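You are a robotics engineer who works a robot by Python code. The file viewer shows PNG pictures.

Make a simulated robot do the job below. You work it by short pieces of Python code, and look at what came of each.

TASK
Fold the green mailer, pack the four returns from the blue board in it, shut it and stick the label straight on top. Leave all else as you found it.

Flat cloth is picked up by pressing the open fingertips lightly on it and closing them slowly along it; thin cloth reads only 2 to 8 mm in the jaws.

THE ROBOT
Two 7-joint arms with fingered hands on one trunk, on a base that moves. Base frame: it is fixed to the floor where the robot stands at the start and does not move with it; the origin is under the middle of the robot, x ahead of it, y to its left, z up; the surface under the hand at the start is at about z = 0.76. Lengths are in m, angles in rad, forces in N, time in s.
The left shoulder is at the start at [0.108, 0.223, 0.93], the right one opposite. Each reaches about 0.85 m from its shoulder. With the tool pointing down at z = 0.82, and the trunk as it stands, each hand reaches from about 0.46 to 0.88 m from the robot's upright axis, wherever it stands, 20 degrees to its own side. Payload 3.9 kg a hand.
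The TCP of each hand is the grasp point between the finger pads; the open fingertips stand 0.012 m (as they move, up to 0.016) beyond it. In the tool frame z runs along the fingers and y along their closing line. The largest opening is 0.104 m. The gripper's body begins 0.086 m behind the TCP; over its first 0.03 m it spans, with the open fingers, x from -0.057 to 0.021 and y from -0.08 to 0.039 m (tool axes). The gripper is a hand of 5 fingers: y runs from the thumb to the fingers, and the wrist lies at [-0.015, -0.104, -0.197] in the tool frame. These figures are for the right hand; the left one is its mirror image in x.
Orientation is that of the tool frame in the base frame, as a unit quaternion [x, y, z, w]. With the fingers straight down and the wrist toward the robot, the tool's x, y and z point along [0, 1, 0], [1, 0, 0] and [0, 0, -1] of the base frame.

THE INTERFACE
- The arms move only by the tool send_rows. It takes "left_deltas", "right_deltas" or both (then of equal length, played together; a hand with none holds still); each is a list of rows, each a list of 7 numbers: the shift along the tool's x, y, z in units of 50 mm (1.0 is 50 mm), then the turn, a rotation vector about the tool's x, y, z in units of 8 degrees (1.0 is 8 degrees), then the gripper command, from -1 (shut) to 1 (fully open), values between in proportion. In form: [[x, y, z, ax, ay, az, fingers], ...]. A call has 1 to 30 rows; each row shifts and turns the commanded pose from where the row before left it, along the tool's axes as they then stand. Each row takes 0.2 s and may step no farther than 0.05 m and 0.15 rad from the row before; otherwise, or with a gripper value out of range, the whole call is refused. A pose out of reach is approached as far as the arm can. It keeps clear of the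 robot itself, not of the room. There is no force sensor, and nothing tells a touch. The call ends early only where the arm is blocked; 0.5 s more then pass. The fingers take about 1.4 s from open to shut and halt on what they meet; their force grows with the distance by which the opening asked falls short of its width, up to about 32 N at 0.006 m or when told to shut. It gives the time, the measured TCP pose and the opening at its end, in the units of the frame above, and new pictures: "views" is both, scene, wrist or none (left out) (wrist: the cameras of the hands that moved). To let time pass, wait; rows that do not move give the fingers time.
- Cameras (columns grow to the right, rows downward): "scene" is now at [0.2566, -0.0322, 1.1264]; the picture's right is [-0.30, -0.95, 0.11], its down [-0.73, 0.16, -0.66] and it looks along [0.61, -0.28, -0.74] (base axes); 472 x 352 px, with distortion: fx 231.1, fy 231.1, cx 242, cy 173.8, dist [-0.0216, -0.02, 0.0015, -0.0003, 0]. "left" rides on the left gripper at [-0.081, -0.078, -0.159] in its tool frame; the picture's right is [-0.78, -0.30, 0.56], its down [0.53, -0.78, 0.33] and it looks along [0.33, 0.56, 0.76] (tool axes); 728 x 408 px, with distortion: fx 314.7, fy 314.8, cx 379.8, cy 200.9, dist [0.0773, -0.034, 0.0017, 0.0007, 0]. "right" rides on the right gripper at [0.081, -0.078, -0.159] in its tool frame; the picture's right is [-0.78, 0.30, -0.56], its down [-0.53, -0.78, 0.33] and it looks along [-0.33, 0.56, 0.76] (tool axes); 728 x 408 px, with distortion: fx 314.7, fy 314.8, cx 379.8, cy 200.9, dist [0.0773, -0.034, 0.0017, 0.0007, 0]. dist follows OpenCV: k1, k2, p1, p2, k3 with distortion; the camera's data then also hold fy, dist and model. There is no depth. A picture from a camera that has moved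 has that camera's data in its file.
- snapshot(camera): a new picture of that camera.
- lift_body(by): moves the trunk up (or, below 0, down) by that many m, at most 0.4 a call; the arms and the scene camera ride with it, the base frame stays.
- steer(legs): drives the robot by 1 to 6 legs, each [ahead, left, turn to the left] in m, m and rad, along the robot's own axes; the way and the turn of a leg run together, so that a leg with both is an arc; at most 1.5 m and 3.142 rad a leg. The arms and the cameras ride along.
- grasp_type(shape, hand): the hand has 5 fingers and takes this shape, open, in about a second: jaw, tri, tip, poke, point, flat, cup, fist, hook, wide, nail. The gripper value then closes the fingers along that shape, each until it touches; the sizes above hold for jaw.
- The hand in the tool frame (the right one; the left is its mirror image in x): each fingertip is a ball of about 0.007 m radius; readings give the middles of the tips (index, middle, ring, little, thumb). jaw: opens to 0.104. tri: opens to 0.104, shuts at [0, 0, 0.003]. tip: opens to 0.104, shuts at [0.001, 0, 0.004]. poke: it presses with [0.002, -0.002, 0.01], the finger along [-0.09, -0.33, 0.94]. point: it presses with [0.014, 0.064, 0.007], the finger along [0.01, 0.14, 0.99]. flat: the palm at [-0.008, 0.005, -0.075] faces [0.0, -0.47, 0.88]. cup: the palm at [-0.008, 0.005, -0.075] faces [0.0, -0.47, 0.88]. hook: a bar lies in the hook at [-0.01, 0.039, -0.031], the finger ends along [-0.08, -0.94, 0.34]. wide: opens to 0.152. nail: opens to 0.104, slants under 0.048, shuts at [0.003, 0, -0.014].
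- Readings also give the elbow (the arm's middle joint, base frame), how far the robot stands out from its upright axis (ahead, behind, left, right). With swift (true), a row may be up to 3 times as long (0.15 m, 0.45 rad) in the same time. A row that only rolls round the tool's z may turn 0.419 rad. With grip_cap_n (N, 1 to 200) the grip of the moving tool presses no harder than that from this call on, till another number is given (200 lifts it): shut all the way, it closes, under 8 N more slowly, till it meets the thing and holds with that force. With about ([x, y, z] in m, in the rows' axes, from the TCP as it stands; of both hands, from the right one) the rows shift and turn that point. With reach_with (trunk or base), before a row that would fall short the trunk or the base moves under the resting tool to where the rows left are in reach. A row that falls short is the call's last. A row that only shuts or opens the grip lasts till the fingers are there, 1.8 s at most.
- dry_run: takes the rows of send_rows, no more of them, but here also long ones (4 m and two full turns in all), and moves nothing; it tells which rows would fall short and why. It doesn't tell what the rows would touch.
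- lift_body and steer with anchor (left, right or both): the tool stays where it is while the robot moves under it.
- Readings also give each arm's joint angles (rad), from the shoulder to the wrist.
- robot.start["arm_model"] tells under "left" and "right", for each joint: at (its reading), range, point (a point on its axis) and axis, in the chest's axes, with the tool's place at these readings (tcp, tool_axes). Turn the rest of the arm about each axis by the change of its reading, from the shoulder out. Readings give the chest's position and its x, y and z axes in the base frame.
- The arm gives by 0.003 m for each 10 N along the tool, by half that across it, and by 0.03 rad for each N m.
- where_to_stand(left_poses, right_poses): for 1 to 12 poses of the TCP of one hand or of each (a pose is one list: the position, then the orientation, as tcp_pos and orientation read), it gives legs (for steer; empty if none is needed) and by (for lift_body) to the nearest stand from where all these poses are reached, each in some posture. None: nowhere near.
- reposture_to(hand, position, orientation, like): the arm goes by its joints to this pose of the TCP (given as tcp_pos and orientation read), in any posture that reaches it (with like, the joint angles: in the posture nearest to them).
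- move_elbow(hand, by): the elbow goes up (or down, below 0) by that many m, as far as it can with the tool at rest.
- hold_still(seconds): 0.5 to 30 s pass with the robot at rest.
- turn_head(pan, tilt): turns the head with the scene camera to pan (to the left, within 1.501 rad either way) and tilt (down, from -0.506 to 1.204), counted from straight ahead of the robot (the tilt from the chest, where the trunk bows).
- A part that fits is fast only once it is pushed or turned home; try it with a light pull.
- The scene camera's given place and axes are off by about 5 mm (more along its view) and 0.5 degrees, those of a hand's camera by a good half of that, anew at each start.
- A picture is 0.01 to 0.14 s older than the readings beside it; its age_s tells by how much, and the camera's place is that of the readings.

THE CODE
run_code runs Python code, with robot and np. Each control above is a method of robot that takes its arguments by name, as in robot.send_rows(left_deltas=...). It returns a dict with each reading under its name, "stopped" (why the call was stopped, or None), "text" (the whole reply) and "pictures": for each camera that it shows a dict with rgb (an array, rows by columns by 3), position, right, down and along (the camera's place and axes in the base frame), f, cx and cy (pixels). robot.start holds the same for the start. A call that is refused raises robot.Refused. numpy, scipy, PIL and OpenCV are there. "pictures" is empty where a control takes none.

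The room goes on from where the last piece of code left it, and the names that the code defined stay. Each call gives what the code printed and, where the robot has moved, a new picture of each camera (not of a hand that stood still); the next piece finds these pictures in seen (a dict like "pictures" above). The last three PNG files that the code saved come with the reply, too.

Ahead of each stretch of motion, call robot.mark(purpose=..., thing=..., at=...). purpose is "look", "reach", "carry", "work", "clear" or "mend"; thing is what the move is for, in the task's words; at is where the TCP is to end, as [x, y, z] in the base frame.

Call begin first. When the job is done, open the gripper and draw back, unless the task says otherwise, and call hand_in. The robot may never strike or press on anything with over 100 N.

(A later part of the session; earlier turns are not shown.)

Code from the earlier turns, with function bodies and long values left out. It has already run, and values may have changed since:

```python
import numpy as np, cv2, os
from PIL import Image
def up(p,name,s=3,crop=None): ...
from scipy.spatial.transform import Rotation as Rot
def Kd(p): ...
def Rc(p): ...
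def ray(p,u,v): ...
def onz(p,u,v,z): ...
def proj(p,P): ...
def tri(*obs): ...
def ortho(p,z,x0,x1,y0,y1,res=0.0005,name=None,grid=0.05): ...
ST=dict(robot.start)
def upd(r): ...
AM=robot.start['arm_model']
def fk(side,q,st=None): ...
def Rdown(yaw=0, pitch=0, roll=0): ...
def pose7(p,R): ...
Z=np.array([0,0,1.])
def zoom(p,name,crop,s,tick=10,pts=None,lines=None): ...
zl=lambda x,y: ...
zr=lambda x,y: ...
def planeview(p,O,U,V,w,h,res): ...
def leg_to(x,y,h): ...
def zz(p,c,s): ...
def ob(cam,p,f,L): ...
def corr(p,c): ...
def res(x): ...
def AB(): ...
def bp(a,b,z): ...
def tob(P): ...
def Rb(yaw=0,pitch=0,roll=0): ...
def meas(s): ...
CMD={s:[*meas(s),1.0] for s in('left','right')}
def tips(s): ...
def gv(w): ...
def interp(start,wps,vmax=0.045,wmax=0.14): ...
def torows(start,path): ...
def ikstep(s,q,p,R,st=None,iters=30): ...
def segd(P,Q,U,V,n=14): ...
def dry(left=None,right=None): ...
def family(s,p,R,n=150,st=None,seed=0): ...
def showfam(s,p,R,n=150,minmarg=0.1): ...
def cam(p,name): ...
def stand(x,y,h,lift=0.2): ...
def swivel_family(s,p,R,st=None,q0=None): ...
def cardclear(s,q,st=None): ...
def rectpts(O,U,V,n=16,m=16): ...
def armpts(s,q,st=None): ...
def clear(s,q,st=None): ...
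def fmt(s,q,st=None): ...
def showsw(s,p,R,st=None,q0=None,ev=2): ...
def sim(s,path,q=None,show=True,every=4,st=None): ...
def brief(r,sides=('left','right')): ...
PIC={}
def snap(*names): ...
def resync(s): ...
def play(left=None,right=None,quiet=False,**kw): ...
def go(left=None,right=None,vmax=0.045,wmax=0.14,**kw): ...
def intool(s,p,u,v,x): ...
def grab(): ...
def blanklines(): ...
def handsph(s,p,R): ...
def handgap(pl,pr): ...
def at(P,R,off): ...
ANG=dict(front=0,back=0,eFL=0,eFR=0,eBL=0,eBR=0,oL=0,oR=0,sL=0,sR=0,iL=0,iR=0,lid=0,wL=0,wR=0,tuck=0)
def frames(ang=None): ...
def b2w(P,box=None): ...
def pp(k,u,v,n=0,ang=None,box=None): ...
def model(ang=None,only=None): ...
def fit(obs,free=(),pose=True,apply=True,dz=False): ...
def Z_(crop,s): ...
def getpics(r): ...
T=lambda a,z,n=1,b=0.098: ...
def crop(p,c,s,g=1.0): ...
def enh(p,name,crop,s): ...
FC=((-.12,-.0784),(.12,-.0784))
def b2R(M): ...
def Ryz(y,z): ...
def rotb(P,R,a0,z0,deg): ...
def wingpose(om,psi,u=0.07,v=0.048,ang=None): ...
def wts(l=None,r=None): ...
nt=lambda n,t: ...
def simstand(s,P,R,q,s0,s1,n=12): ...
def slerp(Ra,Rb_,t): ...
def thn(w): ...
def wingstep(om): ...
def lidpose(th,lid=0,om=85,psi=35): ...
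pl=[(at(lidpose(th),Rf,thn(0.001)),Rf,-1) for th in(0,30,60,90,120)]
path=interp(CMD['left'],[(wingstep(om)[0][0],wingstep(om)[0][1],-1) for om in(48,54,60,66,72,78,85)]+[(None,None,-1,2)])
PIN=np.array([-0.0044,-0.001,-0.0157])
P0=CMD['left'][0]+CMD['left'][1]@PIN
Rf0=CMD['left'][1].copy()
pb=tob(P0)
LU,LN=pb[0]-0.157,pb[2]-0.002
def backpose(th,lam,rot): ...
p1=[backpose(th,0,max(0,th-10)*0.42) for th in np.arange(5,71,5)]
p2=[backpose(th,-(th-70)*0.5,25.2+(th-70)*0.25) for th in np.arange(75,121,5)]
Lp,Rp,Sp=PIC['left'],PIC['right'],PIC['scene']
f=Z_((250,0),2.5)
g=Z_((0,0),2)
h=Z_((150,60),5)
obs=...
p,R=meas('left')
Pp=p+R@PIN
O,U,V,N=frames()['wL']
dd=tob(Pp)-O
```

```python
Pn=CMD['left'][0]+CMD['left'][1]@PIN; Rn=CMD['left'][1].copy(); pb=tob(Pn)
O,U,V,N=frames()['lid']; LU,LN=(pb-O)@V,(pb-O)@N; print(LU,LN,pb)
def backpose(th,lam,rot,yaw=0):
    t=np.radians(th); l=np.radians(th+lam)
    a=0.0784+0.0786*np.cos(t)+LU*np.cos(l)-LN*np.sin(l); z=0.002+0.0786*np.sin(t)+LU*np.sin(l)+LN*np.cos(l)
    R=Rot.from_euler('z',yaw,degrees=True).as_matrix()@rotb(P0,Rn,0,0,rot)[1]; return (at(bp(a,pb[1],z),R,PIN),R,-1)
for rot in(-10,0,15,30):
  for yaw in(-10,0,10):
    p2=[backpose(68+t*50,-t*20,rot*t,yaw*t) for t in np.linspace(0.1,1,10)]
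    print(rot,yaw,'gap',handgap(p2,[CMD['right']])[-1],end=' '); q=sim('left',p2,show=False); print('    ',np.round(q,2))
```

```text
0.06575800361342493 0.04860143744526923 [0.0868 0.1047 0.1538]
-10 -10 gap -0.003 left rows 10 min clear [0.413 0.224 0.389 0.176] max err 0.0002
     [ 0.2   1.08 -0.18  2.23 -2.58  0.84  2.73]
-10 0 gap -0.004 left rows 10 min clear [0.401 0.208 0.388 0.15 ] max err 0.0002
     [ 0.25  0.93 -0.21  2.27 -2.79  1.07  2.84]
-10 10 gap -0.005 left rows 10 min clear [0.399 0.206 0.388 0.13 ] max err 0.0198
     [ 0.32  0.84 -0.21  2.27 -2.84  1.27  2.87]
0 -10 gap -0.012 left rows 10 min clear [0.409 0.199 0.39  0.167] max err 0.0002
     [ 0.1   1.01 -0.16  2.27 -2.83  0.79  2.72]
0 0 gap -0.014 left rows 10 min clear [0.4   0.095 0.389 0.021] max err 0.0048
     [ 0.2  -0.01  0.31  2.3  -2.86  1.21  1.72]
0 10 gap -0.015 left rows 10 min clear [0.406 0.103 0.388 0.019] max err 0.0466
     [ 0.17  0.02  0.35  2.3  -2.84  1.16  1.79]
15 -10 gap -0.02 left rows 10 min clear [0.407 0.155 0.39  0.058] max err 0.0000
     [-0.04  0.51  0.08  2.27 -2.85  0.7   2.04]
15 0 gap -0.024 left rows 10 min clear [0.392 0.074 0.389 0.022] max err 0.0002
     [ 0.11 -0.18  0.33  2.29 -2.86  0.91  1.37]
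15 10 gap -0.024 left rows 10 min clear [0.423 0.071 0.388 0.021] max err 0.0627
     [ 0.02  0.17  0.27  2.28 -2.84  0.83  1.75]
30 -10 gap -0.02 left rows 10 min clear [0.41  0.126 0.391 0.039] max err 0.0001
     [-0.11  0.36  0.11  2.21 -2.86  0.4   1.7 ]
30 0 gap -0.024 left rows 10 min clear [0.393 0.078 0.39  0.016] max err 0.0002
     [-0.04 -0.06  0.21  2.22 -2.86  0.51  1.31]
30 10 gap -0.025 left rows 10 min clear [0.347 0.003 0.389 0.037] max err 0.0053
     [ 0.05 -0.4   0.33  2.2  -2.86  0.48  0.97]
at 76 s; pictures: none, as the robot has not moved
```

```python
p2=[backpose(68+t*36,-t*16,-5*t,-11*t) for t in np.linspace(0.125,1,8)]
print(handgap(p2,[CMD['right']])); q=sim('left',p2)
r=play(left=p2,views='both'); print(ST['left_fingertips'][0],ST['left_fingertips'][4])
ANG.update(back=104,lid=-16); snap('right')
zoom(PIC['left'],'a.png',(250,0,728,408),2.5,tick=0,lines=model())
zoom(PIC['scene'],'b.png',(150,40,400,250),5,tick=0,lines=model())
zoom(PIC['right'],'c.png',(0,0,728,408),2,tick=0,lines=model())
```

```text
[0.071 0.07  0.064 0.057 0.049 0.04  0.031 0.023]
3 [ 0.3   1.07 -0.2   2.1  -2.64  0.8   2.67] elbow [0.791 0.225 0.948] card/printer/sign/table [0.443 0.258 0.401 0.188] err 0.0002
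7 [ 0.22  1.12 -0.18  2.17 -2.56  0.75  2.67] elbow [0.792 0.241 0.96 ] card/printer/sign/table [0.428 0.245 0.417 0.2  ] err 0.0001
left rows 8 min clear [0.428 0.245 0.389 0.177] max err 0.0002
t 77.8 stopped None
left tcp(box) [0.0257 0.1009 0.1429] off mm(a,b,z) [-1.9  1.7  2.4] rot [-0.004 -0.009  0.004] w 0.0
    q [0.152, 0.965, -0.021, 2.194, -2.512, 0.85, 2.478] clear [0.429 0.243 0.422 0.157]
[-0.0079, 0.0036, -0.0151] [-0.0055, -0.0112, -0.014]
at 78 s; pictures: scene, left, a.png, b.png, c.png
```

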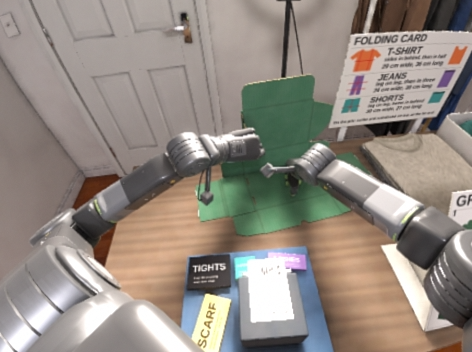

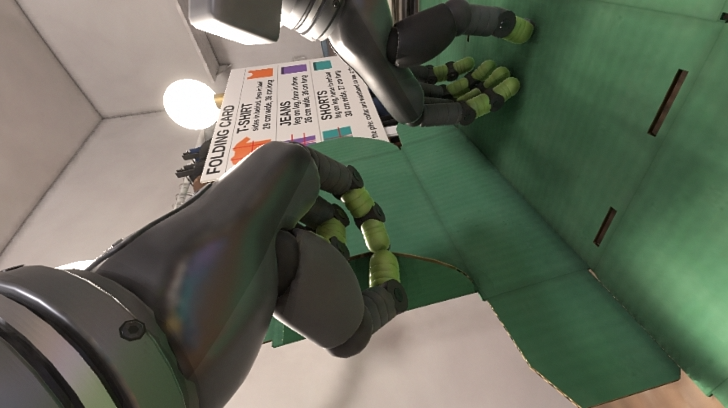

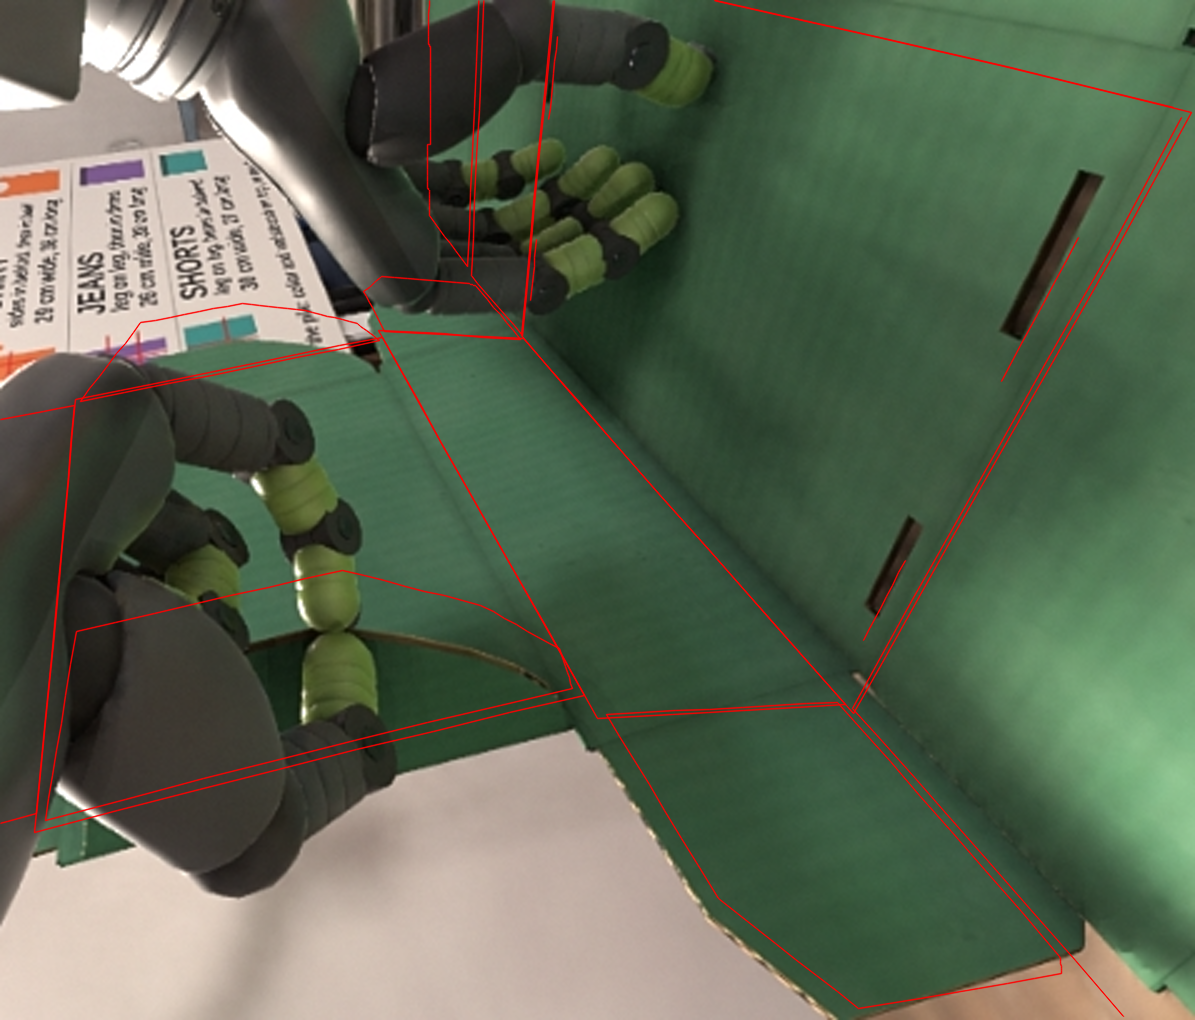

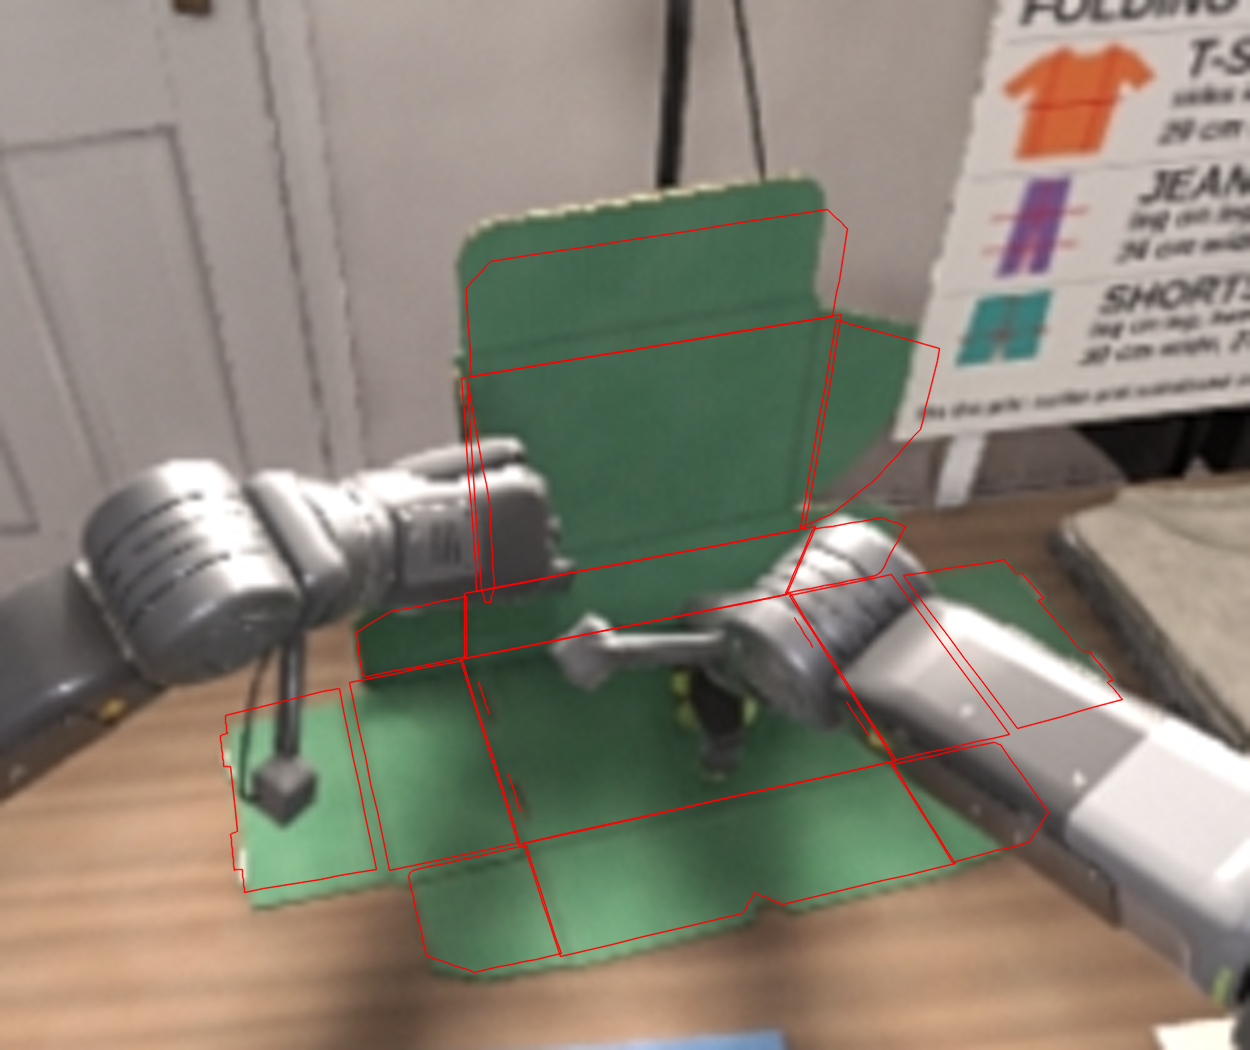

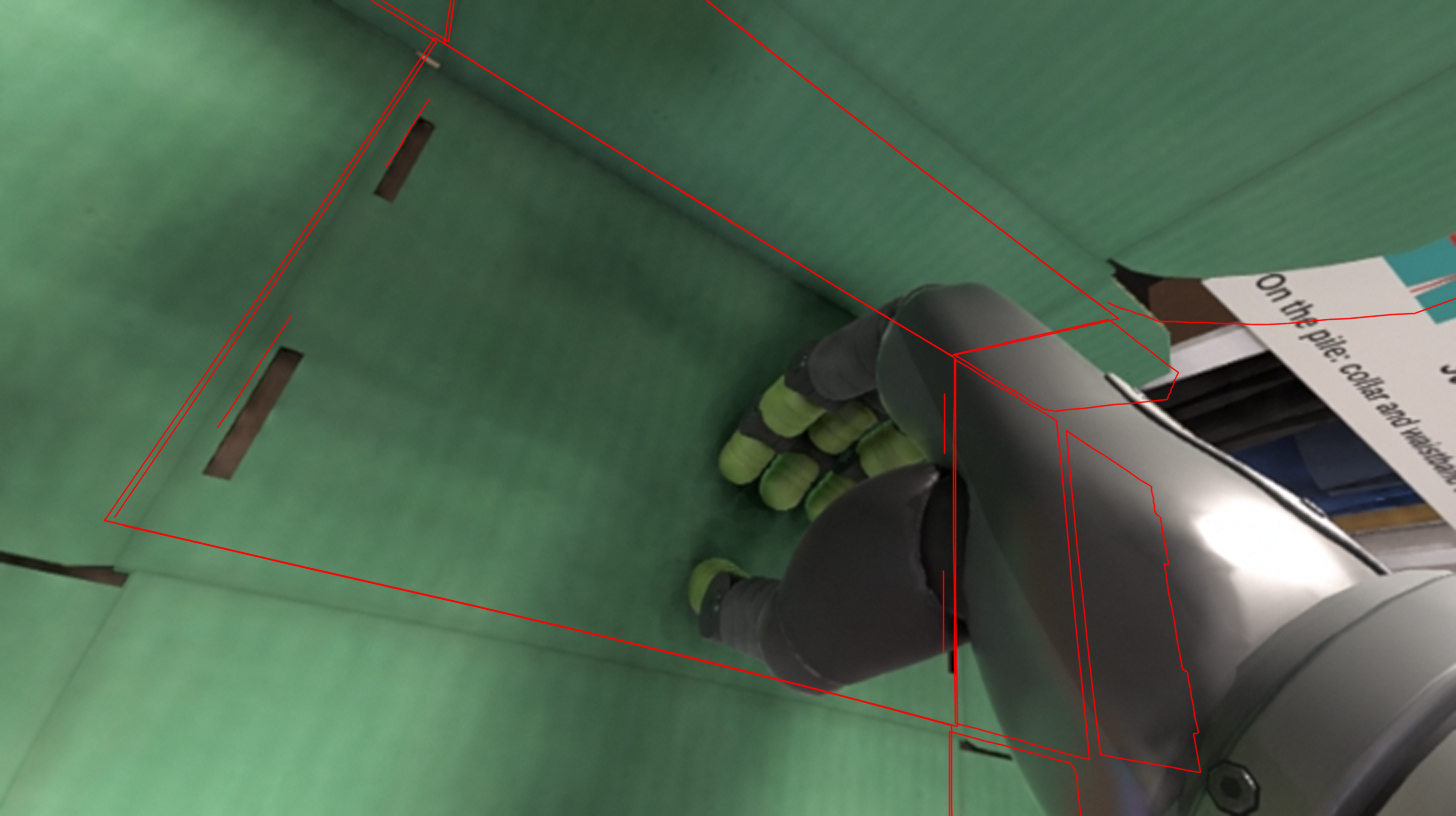

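```python
Lp,Rp,Sp=PIC['left'],PIC['right'],PIC['scene']; f=Z_((250,0),2.5); g=Z_((0,0),2); h=Z_((150,40),5)
obs=[(Rp,'floor',.1115,-.0405,*g(253,413)),(Rp,'floor',.1115,.0405,*g(404,160)),(Rp,'floor',*FC,*g(200,583),'l'),(Rp,'floor',*FC,*g(650,664),'l'),(Rp,'back',-.107,.0786,*g(1110,261)),(Rp,'back',(-.11,.0786),(.11,.0786),*g(830,40),'l'),
(Lp,'floor',.1115,.0405,*f(894,567)),(Lp,'floor',.1115,-.0405,*f(1052,255)),(Lp,'back',.107,.0786,*f(575,730)),(Lp,'back',-.107,.0786,*f(380,370)),(Lp,'eBL',.0745,.048,*f(708,912)),(Lp,'wL',.061,.07,*f(325,633)),
(Sp,'wR',.1163,.07,*h(915,330)),(Sp,'iL',-.0703,.0758,*h(253,908)),(Sp,'lid',-.105,.1485,*h(820,298))]
ANG.update(back=85,lid=0)
fit(obs,free=('back','lid','wL'))
p,R=meas('left'); Pp=p+R@PIN; O,U,V,N=frames()['wL']; dd=tob(Pp)-O; print('pinch in wing',dd@U,dd@V,dd@N,tob(Pp))
Image.fromarray(crop(Lp,(335,200,445,310),9,0.6)).save('a.png')
```

```text
box [ 0.7862 -0.3213  0.761 ] yaw -12.45 moved [-5.3 -2.2 -0. ] {'back': np.float64(88.3), 'lid': np.float64(-2.8), 'wL': np.float64(81.6)} res [ 1.4 -1.6 -1.9 -2.2  4.5  3.  -3.2  0.4  3.2 -1.   2.6 -4.2  2.3 -2.3 -3.6 -0.2  1.8 -2.9  4.   0.5 -0.1  0.3 -1.4  0.6  0.5 -1.  -1.5]
pinch in wing 0.06247751577170689 0.06536318574638997 0.007184723726691265 [0.02   0.1079 0.148 ]
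at 78 s; pictures: a.png
```

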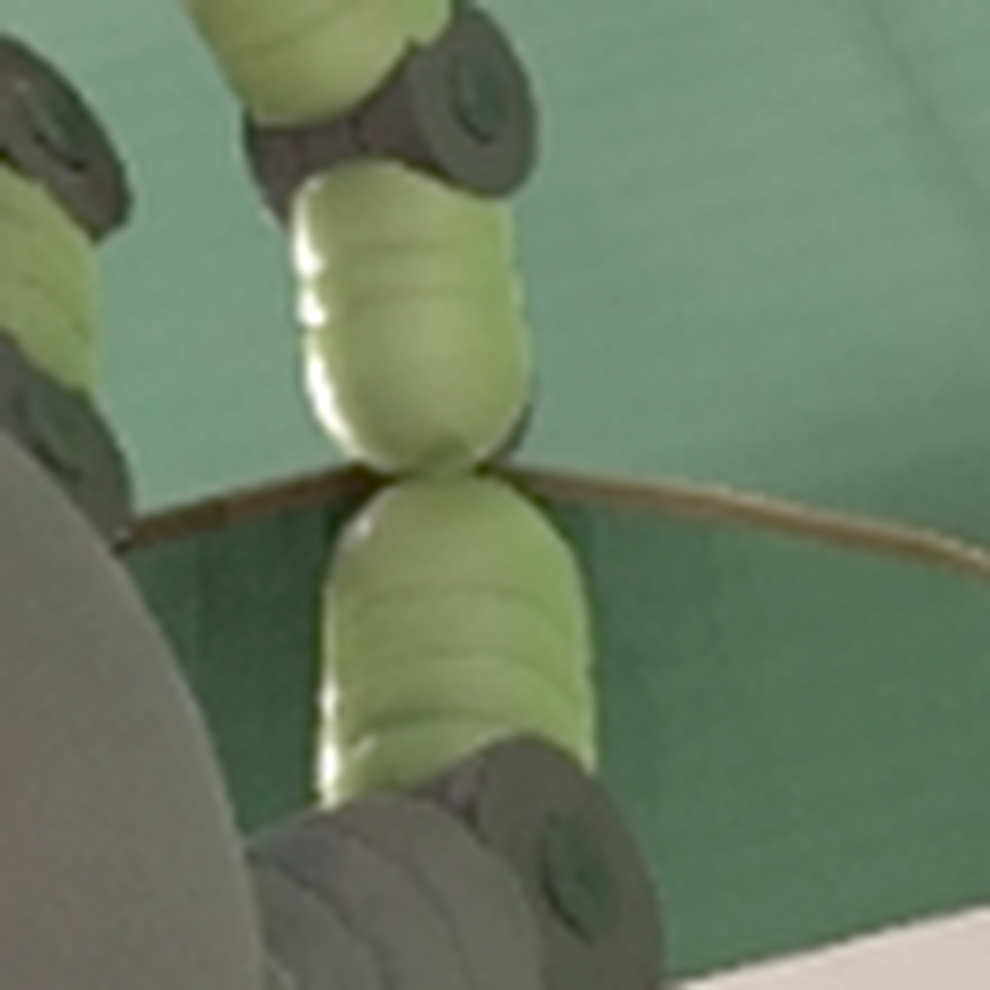

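```python
r=go(left=[(None,None,gv(0.036),1)],views='both'); print(ST['left_fingertips'][0],ST['left_fingertips'][4])
snap('right')
zoom(PIC['left'],'a.png',(250,0,728,408),2.5,tick=0,lines=model())
zoom(PIC['scene'],'b.png',(150,40,400,250),5,tick=0,lines=model())
zoom(PIC['right'],'c.png',(0,0,728,408),2,tick=0,lines=model())
```

```text
t 80.2 stopped None
left tcp(box) [0.0357 0.1006 0.1409] off mm(a,b,z) [-0.5  0.3  0.4] rot [-0.003 -0.001  0.001] w 0.0359
    q [0.157, 0.965, -0.026, 2.183, -2.499, 0.846, 2.473] clear [0.43  0.244 0.421 0.158]
[-0.0027, 0.0242, -0.0137] [-0.0023, -0.0255, -0.0153]
at 80 s; pictures: scene, left, a.png, b.png, c.png
```

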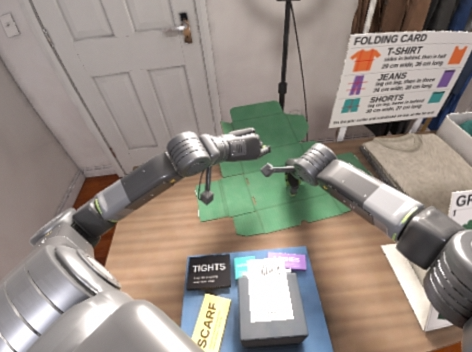

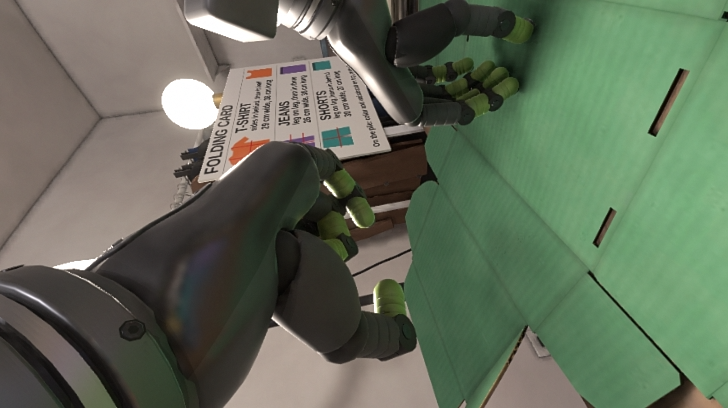

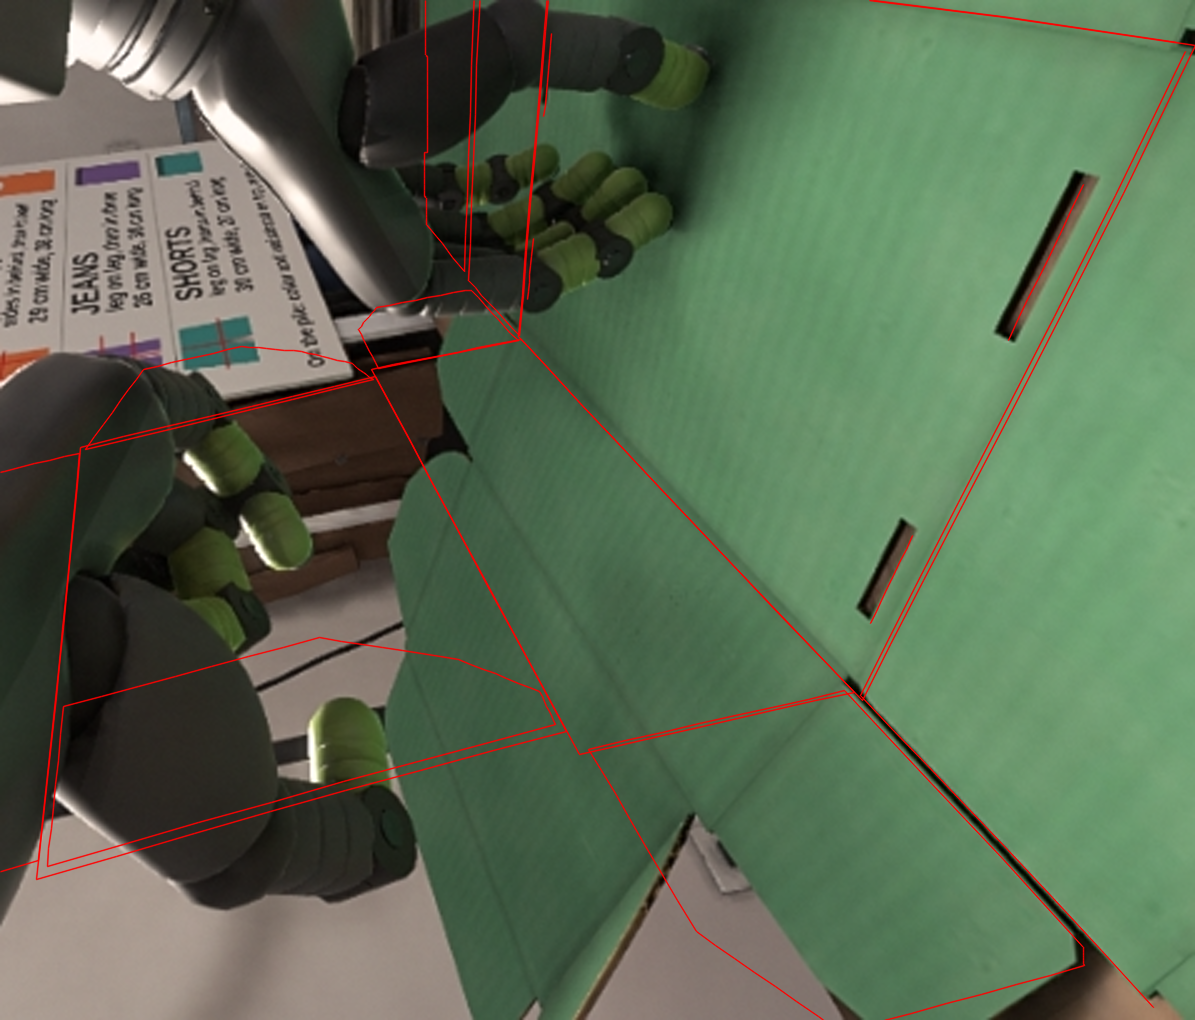

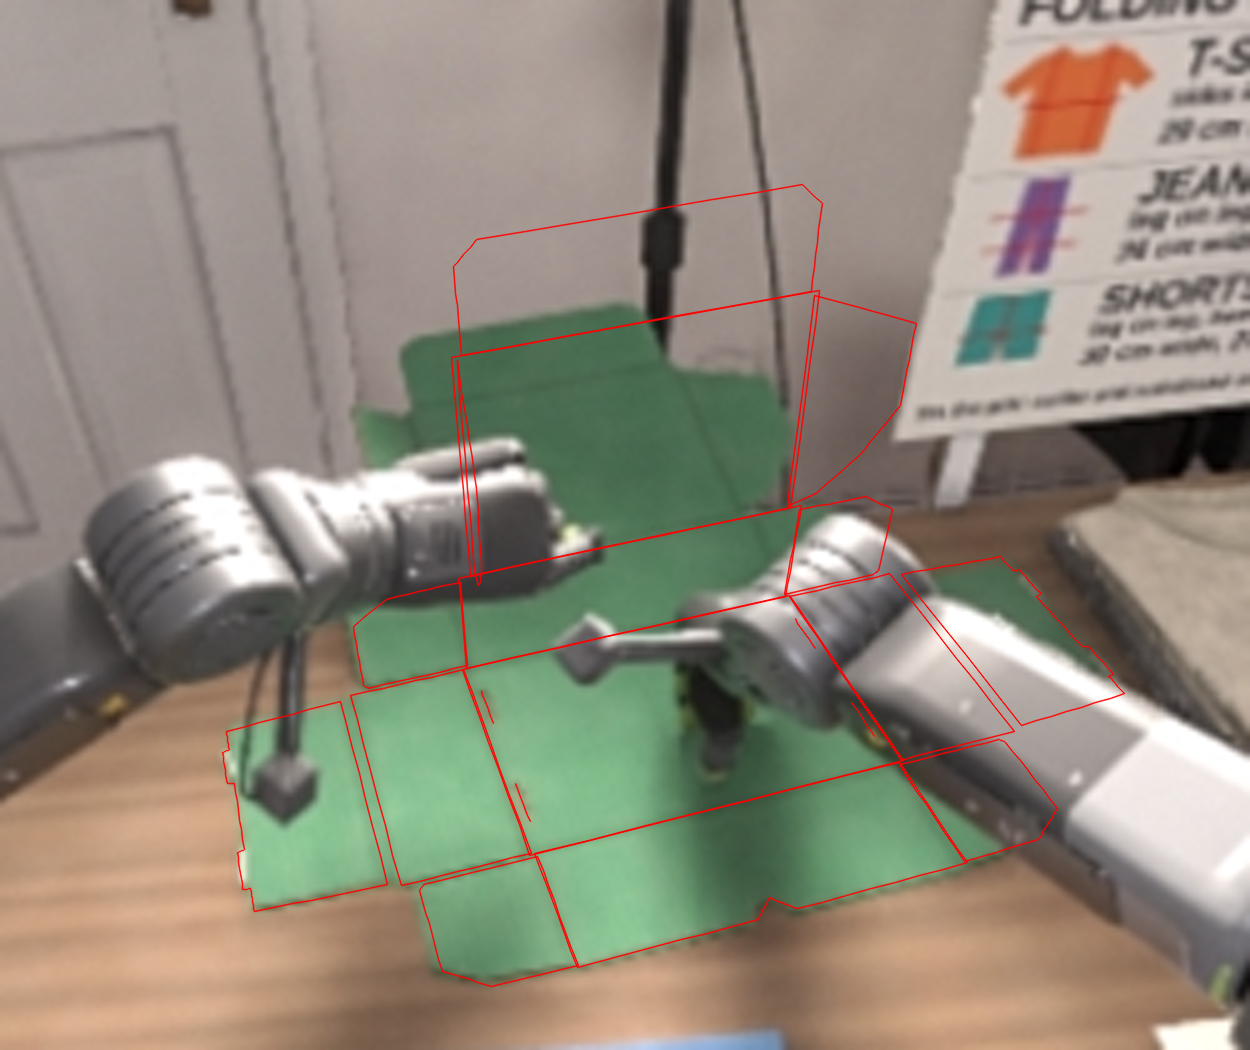

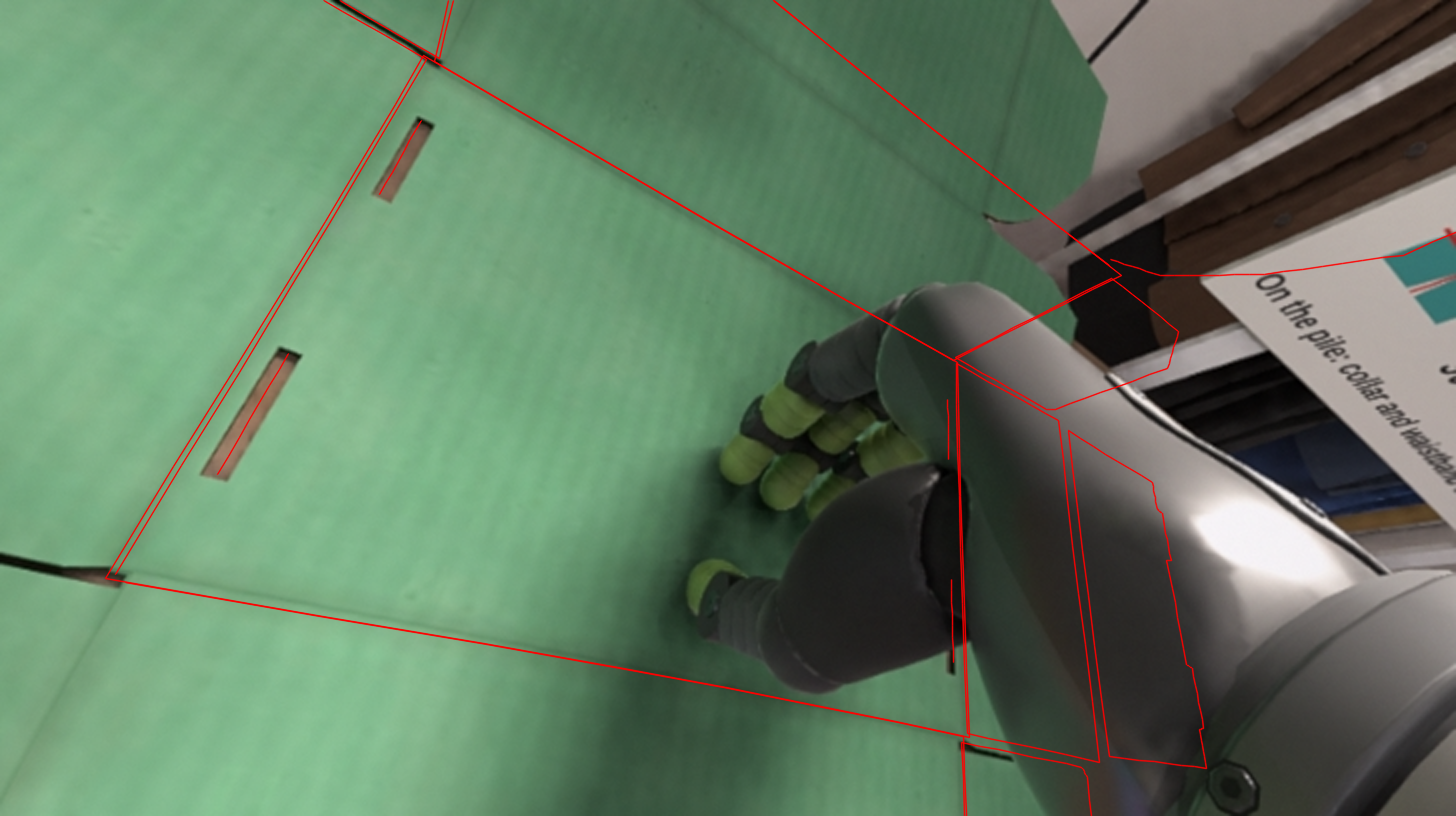

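```python
Lp,Rp,Sp=PIC['left'],PIC['right'],PIC['scene']; f=Z_((250,0),2.5); g=Z_((0,0),2); h=Z_((150,40),5)
obs=[(Rp,'floor',.1115,-.0405,*g(251,413)),(Rp,'floor',.1115,.0405,*g(403,160)),(Rp,'back',-.107,.0786,*g(986,215)),(Rp,'back',(-.11,.0786),(.11,.0786),*g(800,75),'l'),(Rp,'wR',.1163,.07,*g(1107,97)),
(Lp,'floor',.1115,.0405,*f(887,569)),(Lp,'floor',.1115,-.0405,*f(1047,256)),(Lp,'back',.107,.0786,*f(694,815)),(Lp,'back',-.107,.0786,*f(471,460)),(Lp,'lid',.105,.1485,*f(537,998)),(Lp,'wL',(.03,.047),(.061,.07),*f(590,1003),'l'),
(Sp,'wR',.1163,.07,*h(768,377)),(Sp,'iL',-.0703,.0758,*h(253,908)),(Sp,'wL',.1163,.07,*h(356,405))]
ANG.update(back=30,lid=0,wL=45)
fit(obs,free=('back','lid','wL'))
```

```text
box [ 0.7825 -0.3207  0.761 ] yaw -13.66 moved [-3.8 -0.3  0. ] {'back': np.float64(18.6), 'lid': np.float64(-2.6), 'wL': np.float64(47.4)} res [-0.1  1.7  1.1  1.3 -0.6  1.1  0.3  1.4  2.5 -0.   1.4  0.   1.4 -1.4  0.6  0.6  1.3  0.6  3.5 -0.1  0.8 -0.  -0.1  0.  -0.5  0.1]
at 80 s; pictures: none, as the robot has not moved
```

```python
def margin(s,q):
    rg=np.array(AM[s]['range']); return float(np.minimum(q-rg[:,0],rg[:,1]-q).min())
def simq(s,path,q,st=None):
    mm=9;me=0;mc=np.ones(4)*9;mj=0
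    for p,R,*_ in path:
        q2,e=ikstep(s,q,p,R,st); mj=max(mj,np.abs(q2-q).max()); q=q2; mm=min(mm,margin(s,q)); me=max(me,e); mc=np.minimum(mc,clear(s,q,st))
    return q,'marg %.2f err %.3f jump %.2f clear %s q %s'%(mm,me,mj,np.round(mc,2),np.round(q,2))
def wgrip(th,om,psi,u=0.072,v=0.048,lam=-2.6,back=0):
    O,U,V,N=frames({'wL':om,'back':th,'lid':lam})['wL']; ps=np.radians(psi)
    R=Ryz(N,-V*np.cos(ps)+U*np.sin(ps)); return at(b2w(O+u*U+v*V-0.001*N),R,PIN)-back*R[:,2],R
q0=np.array(ST['left_joint angles'])
for om1,om2,ps1,ps2 in((50,60,20,-5),(50,75,20,-10),(55,55,25,0),(50,50,20,10),(50,65,30,10),(50,85,25,-15)):
    ap=interp(CMD['left'],[(*wgrip(18.6,om1,ps1,back=0.05),0),(*wgrip(18.6,om1,ps1),0)])
    up_=[wgrip(18.6+t*60,om1+(om2-om1)*min(1,2*t),ps1+(ps2-ps1)*t) for t in np.linspace(0.08,1,12)]
    q,t1=simq('left',ap,q0); q,t2=simq('left',up_,q); print(om1,om2,ps1,ps2,'\n  ',t1,'\n  ',t2,'gap',handgap(ap+up_,[CMD['right']]).min(),'cam z %.3f'%tob(handsph('left',*up_[-1])[0])[0,2])
```

```text
50 60 20 -5 
   marg 0.47 err 0.000 jump 0.64 clear [0.47 0.27 0.42 0.12] q [ 0.48  0.81  0.03  1.08 -1.04  0.77  1.19] 
   marg 0.52 err 0.000 jump 0.26 clear [0.49 0.27 0.42 0.14] q [-0.1   1.13  0.1   1.99 -1.99  0.24  1.83] gap 0.061 cam z 0.119
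50 75 20 -10 
   marg 0.47 err 0.000 jump 0.64 clear [0.47 0.27 0.42 0.12] q [ 0.48  0.81  0.03  1.08 -1.04  0.77  1.19] 
   marg 0.09 err 0.000 jump 0.37 clear [0.46 0.25 0.4  0.14] q [ 0.15  1.14 -0.14  2.11 -2.78  0.62  2.7 ] gap 0.059 cam z 0.142
55 55 25 0 
   marg 0.49 err 0.000 jump 0.67 clear [0.47 0.27 0.42 0.13] q [ 0.42  0.84 -0.01  1.21 -1.14  0.6   1.27] 
   marg 0.58 err 0.000 jump 0.06 clear [0.5  0.28 0.43 0.14] q [-0.09  0.95  0.2   1.93 -1.41  0.34  1.06] gap 0.067 cam z 0.102
50 50 20 10 
   marg 0.47 err 0.000 jump 0.64 clear [0.47 0.27 0.42 0.12] q [ 0.48  0.81  0.03  1.08 -1.04  0.77  1.19] 
   marg 0.68 err 0.000 jump 0.08 clear [0.51 0.26 0.44 0.09] q [-0.01  0.65  0.34  1.84 -1.2   0.61  0.56] gap 0.061 cam z 0.072
50 65 30 10 
   marg 0.00 err 0.000 jump 0.61 clear [0.47 0.26 0.42 0.12] q [ 1.09  1.23 -1.51  1.19 -2.18 -0.59  3.  ] 
   marg 0.11 err 0.000 jump 0.41 clear [0.48 0.24 0.42 0.13] q [ 0.88  1.47 -1.31  2.03 -1.14 -0.6   1.01] gap 0.056 cam z 0.082
50 85 25 -15 
   marg 0.46 err 0.000 jump 0.67 clear [0.47 0.26 0.42 0.12] q [ 0.42  0.77  0.09  1.14 -1.07  0.7   1.14] 
   marg 0.04 err 0.000 jump 0.43 clear [0.44 0.25 0.37 0.14] q [ 0.42  1.11 -0.36  2.13 -2.83  0.93  2.84] gap 0.056 cam z 0.161
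at 80 s; pictures: none, as the robot has not moved
```

```python
A,B=AB(); CMD['left'][0]=CMD['left'][0]-0.0008*A+0.0008*B+0.001*Z
robot.mark(purpose="mend",thing="left wing of the mailer's lid (the back wall fell back)",at=list(map(float,wgrip(18.6,49,25)[0])))
ap=interp(CMD['left'],[(*wgrip(18.6,52,25,back=0.045),gv(0.04),7),(*wgrip(18.6,49,25),None,4)]); print(simq('left',ap,q0)[1])
r=play(left=ap,views='both'); print(ST['left_fingertips'][0],ST['left_fingertips'][4])
O,U,V,N=frames()['wL']; print([(np.round([(t-O)@U,(t-O)@V,(t-O)@N],4)) for t in tob(tips('left'))[[0,4]]])
zoom(PIC['left'],'a.png',(250,0,728,408),2.5,tick=0,lines=model())
```

```text
marg 0.42 err 0.000 jump 0.44 clear [0.45 0.26 0.42 0.12] q [ 0.43  0.76  0.1   1.13 -1.05  0.72  1.12]
t 82.9 stopped None
left tcp(box) [0.2245 0.1294 0.0752] off mm(a,b,z) [-0.4  0.5 -0.5] rot [-0.007  0.004  0.001] w 0.0394
    q [0.417, 0.749, 0.12, 1.134, -1.056, 0.724, 1.119] clear [0.548 0.258 0.442 0.119]
[-0.0009, 0.0264, -0.0134] [-0.0024, -0.0279, -0.0152]
[array([0.0757, 0.0469, 0.0271]), array([ 0.0734,  0.049 , -0.0271])]
at 83 s; pictures: scene, left, a.png
```

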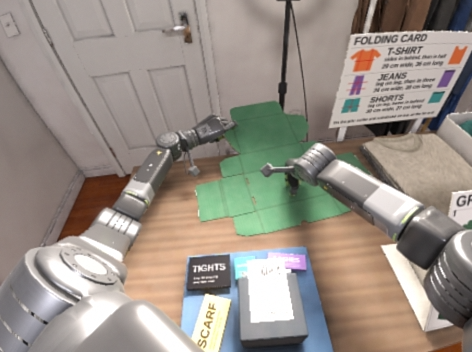

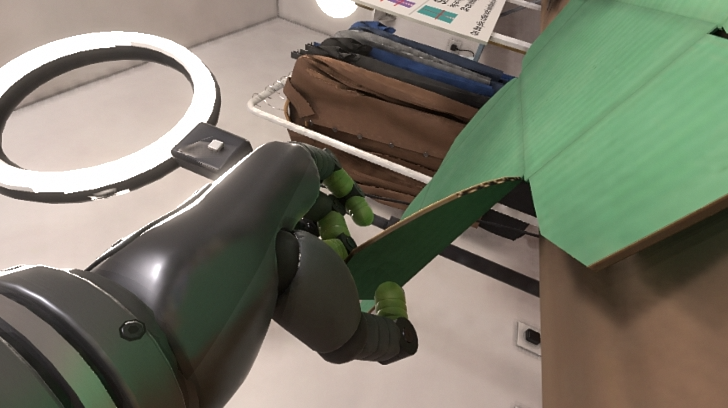

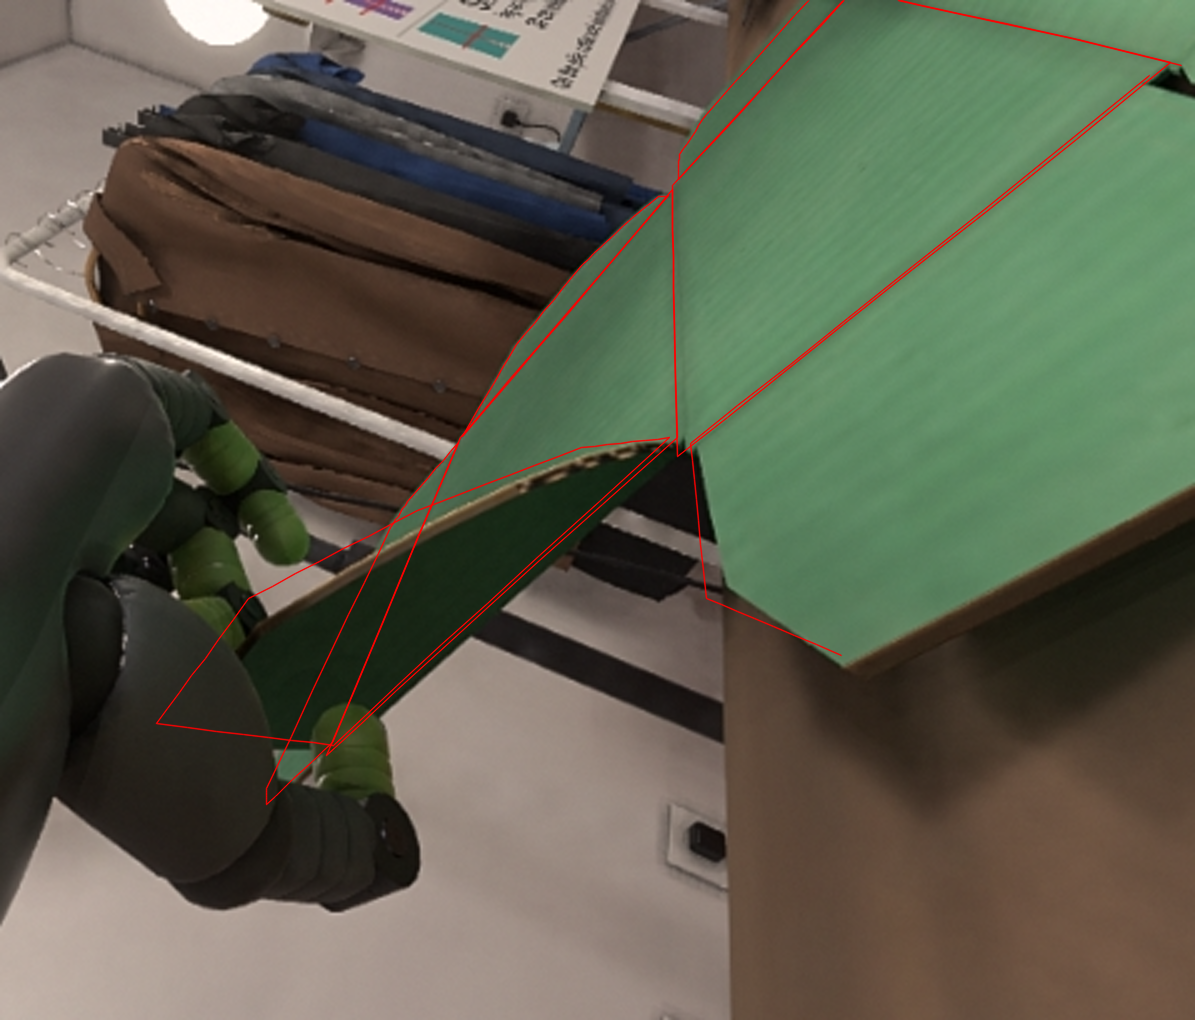

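```python
import inspect
S,L,Rr=snap('scene','left','right')
zoom(S,'s.png',(0,0,472,352),2.4,tick=0,lines=model())
zoom(L,'l.png',(0,0,728,408),1.7,tick=0,lines=model())
zoom(Rr,'r.png',(0,0,728,408),1.7,tick=0,lines=model())
```

```text
at 83 s; pictures: s.png, l.png, r.png
```

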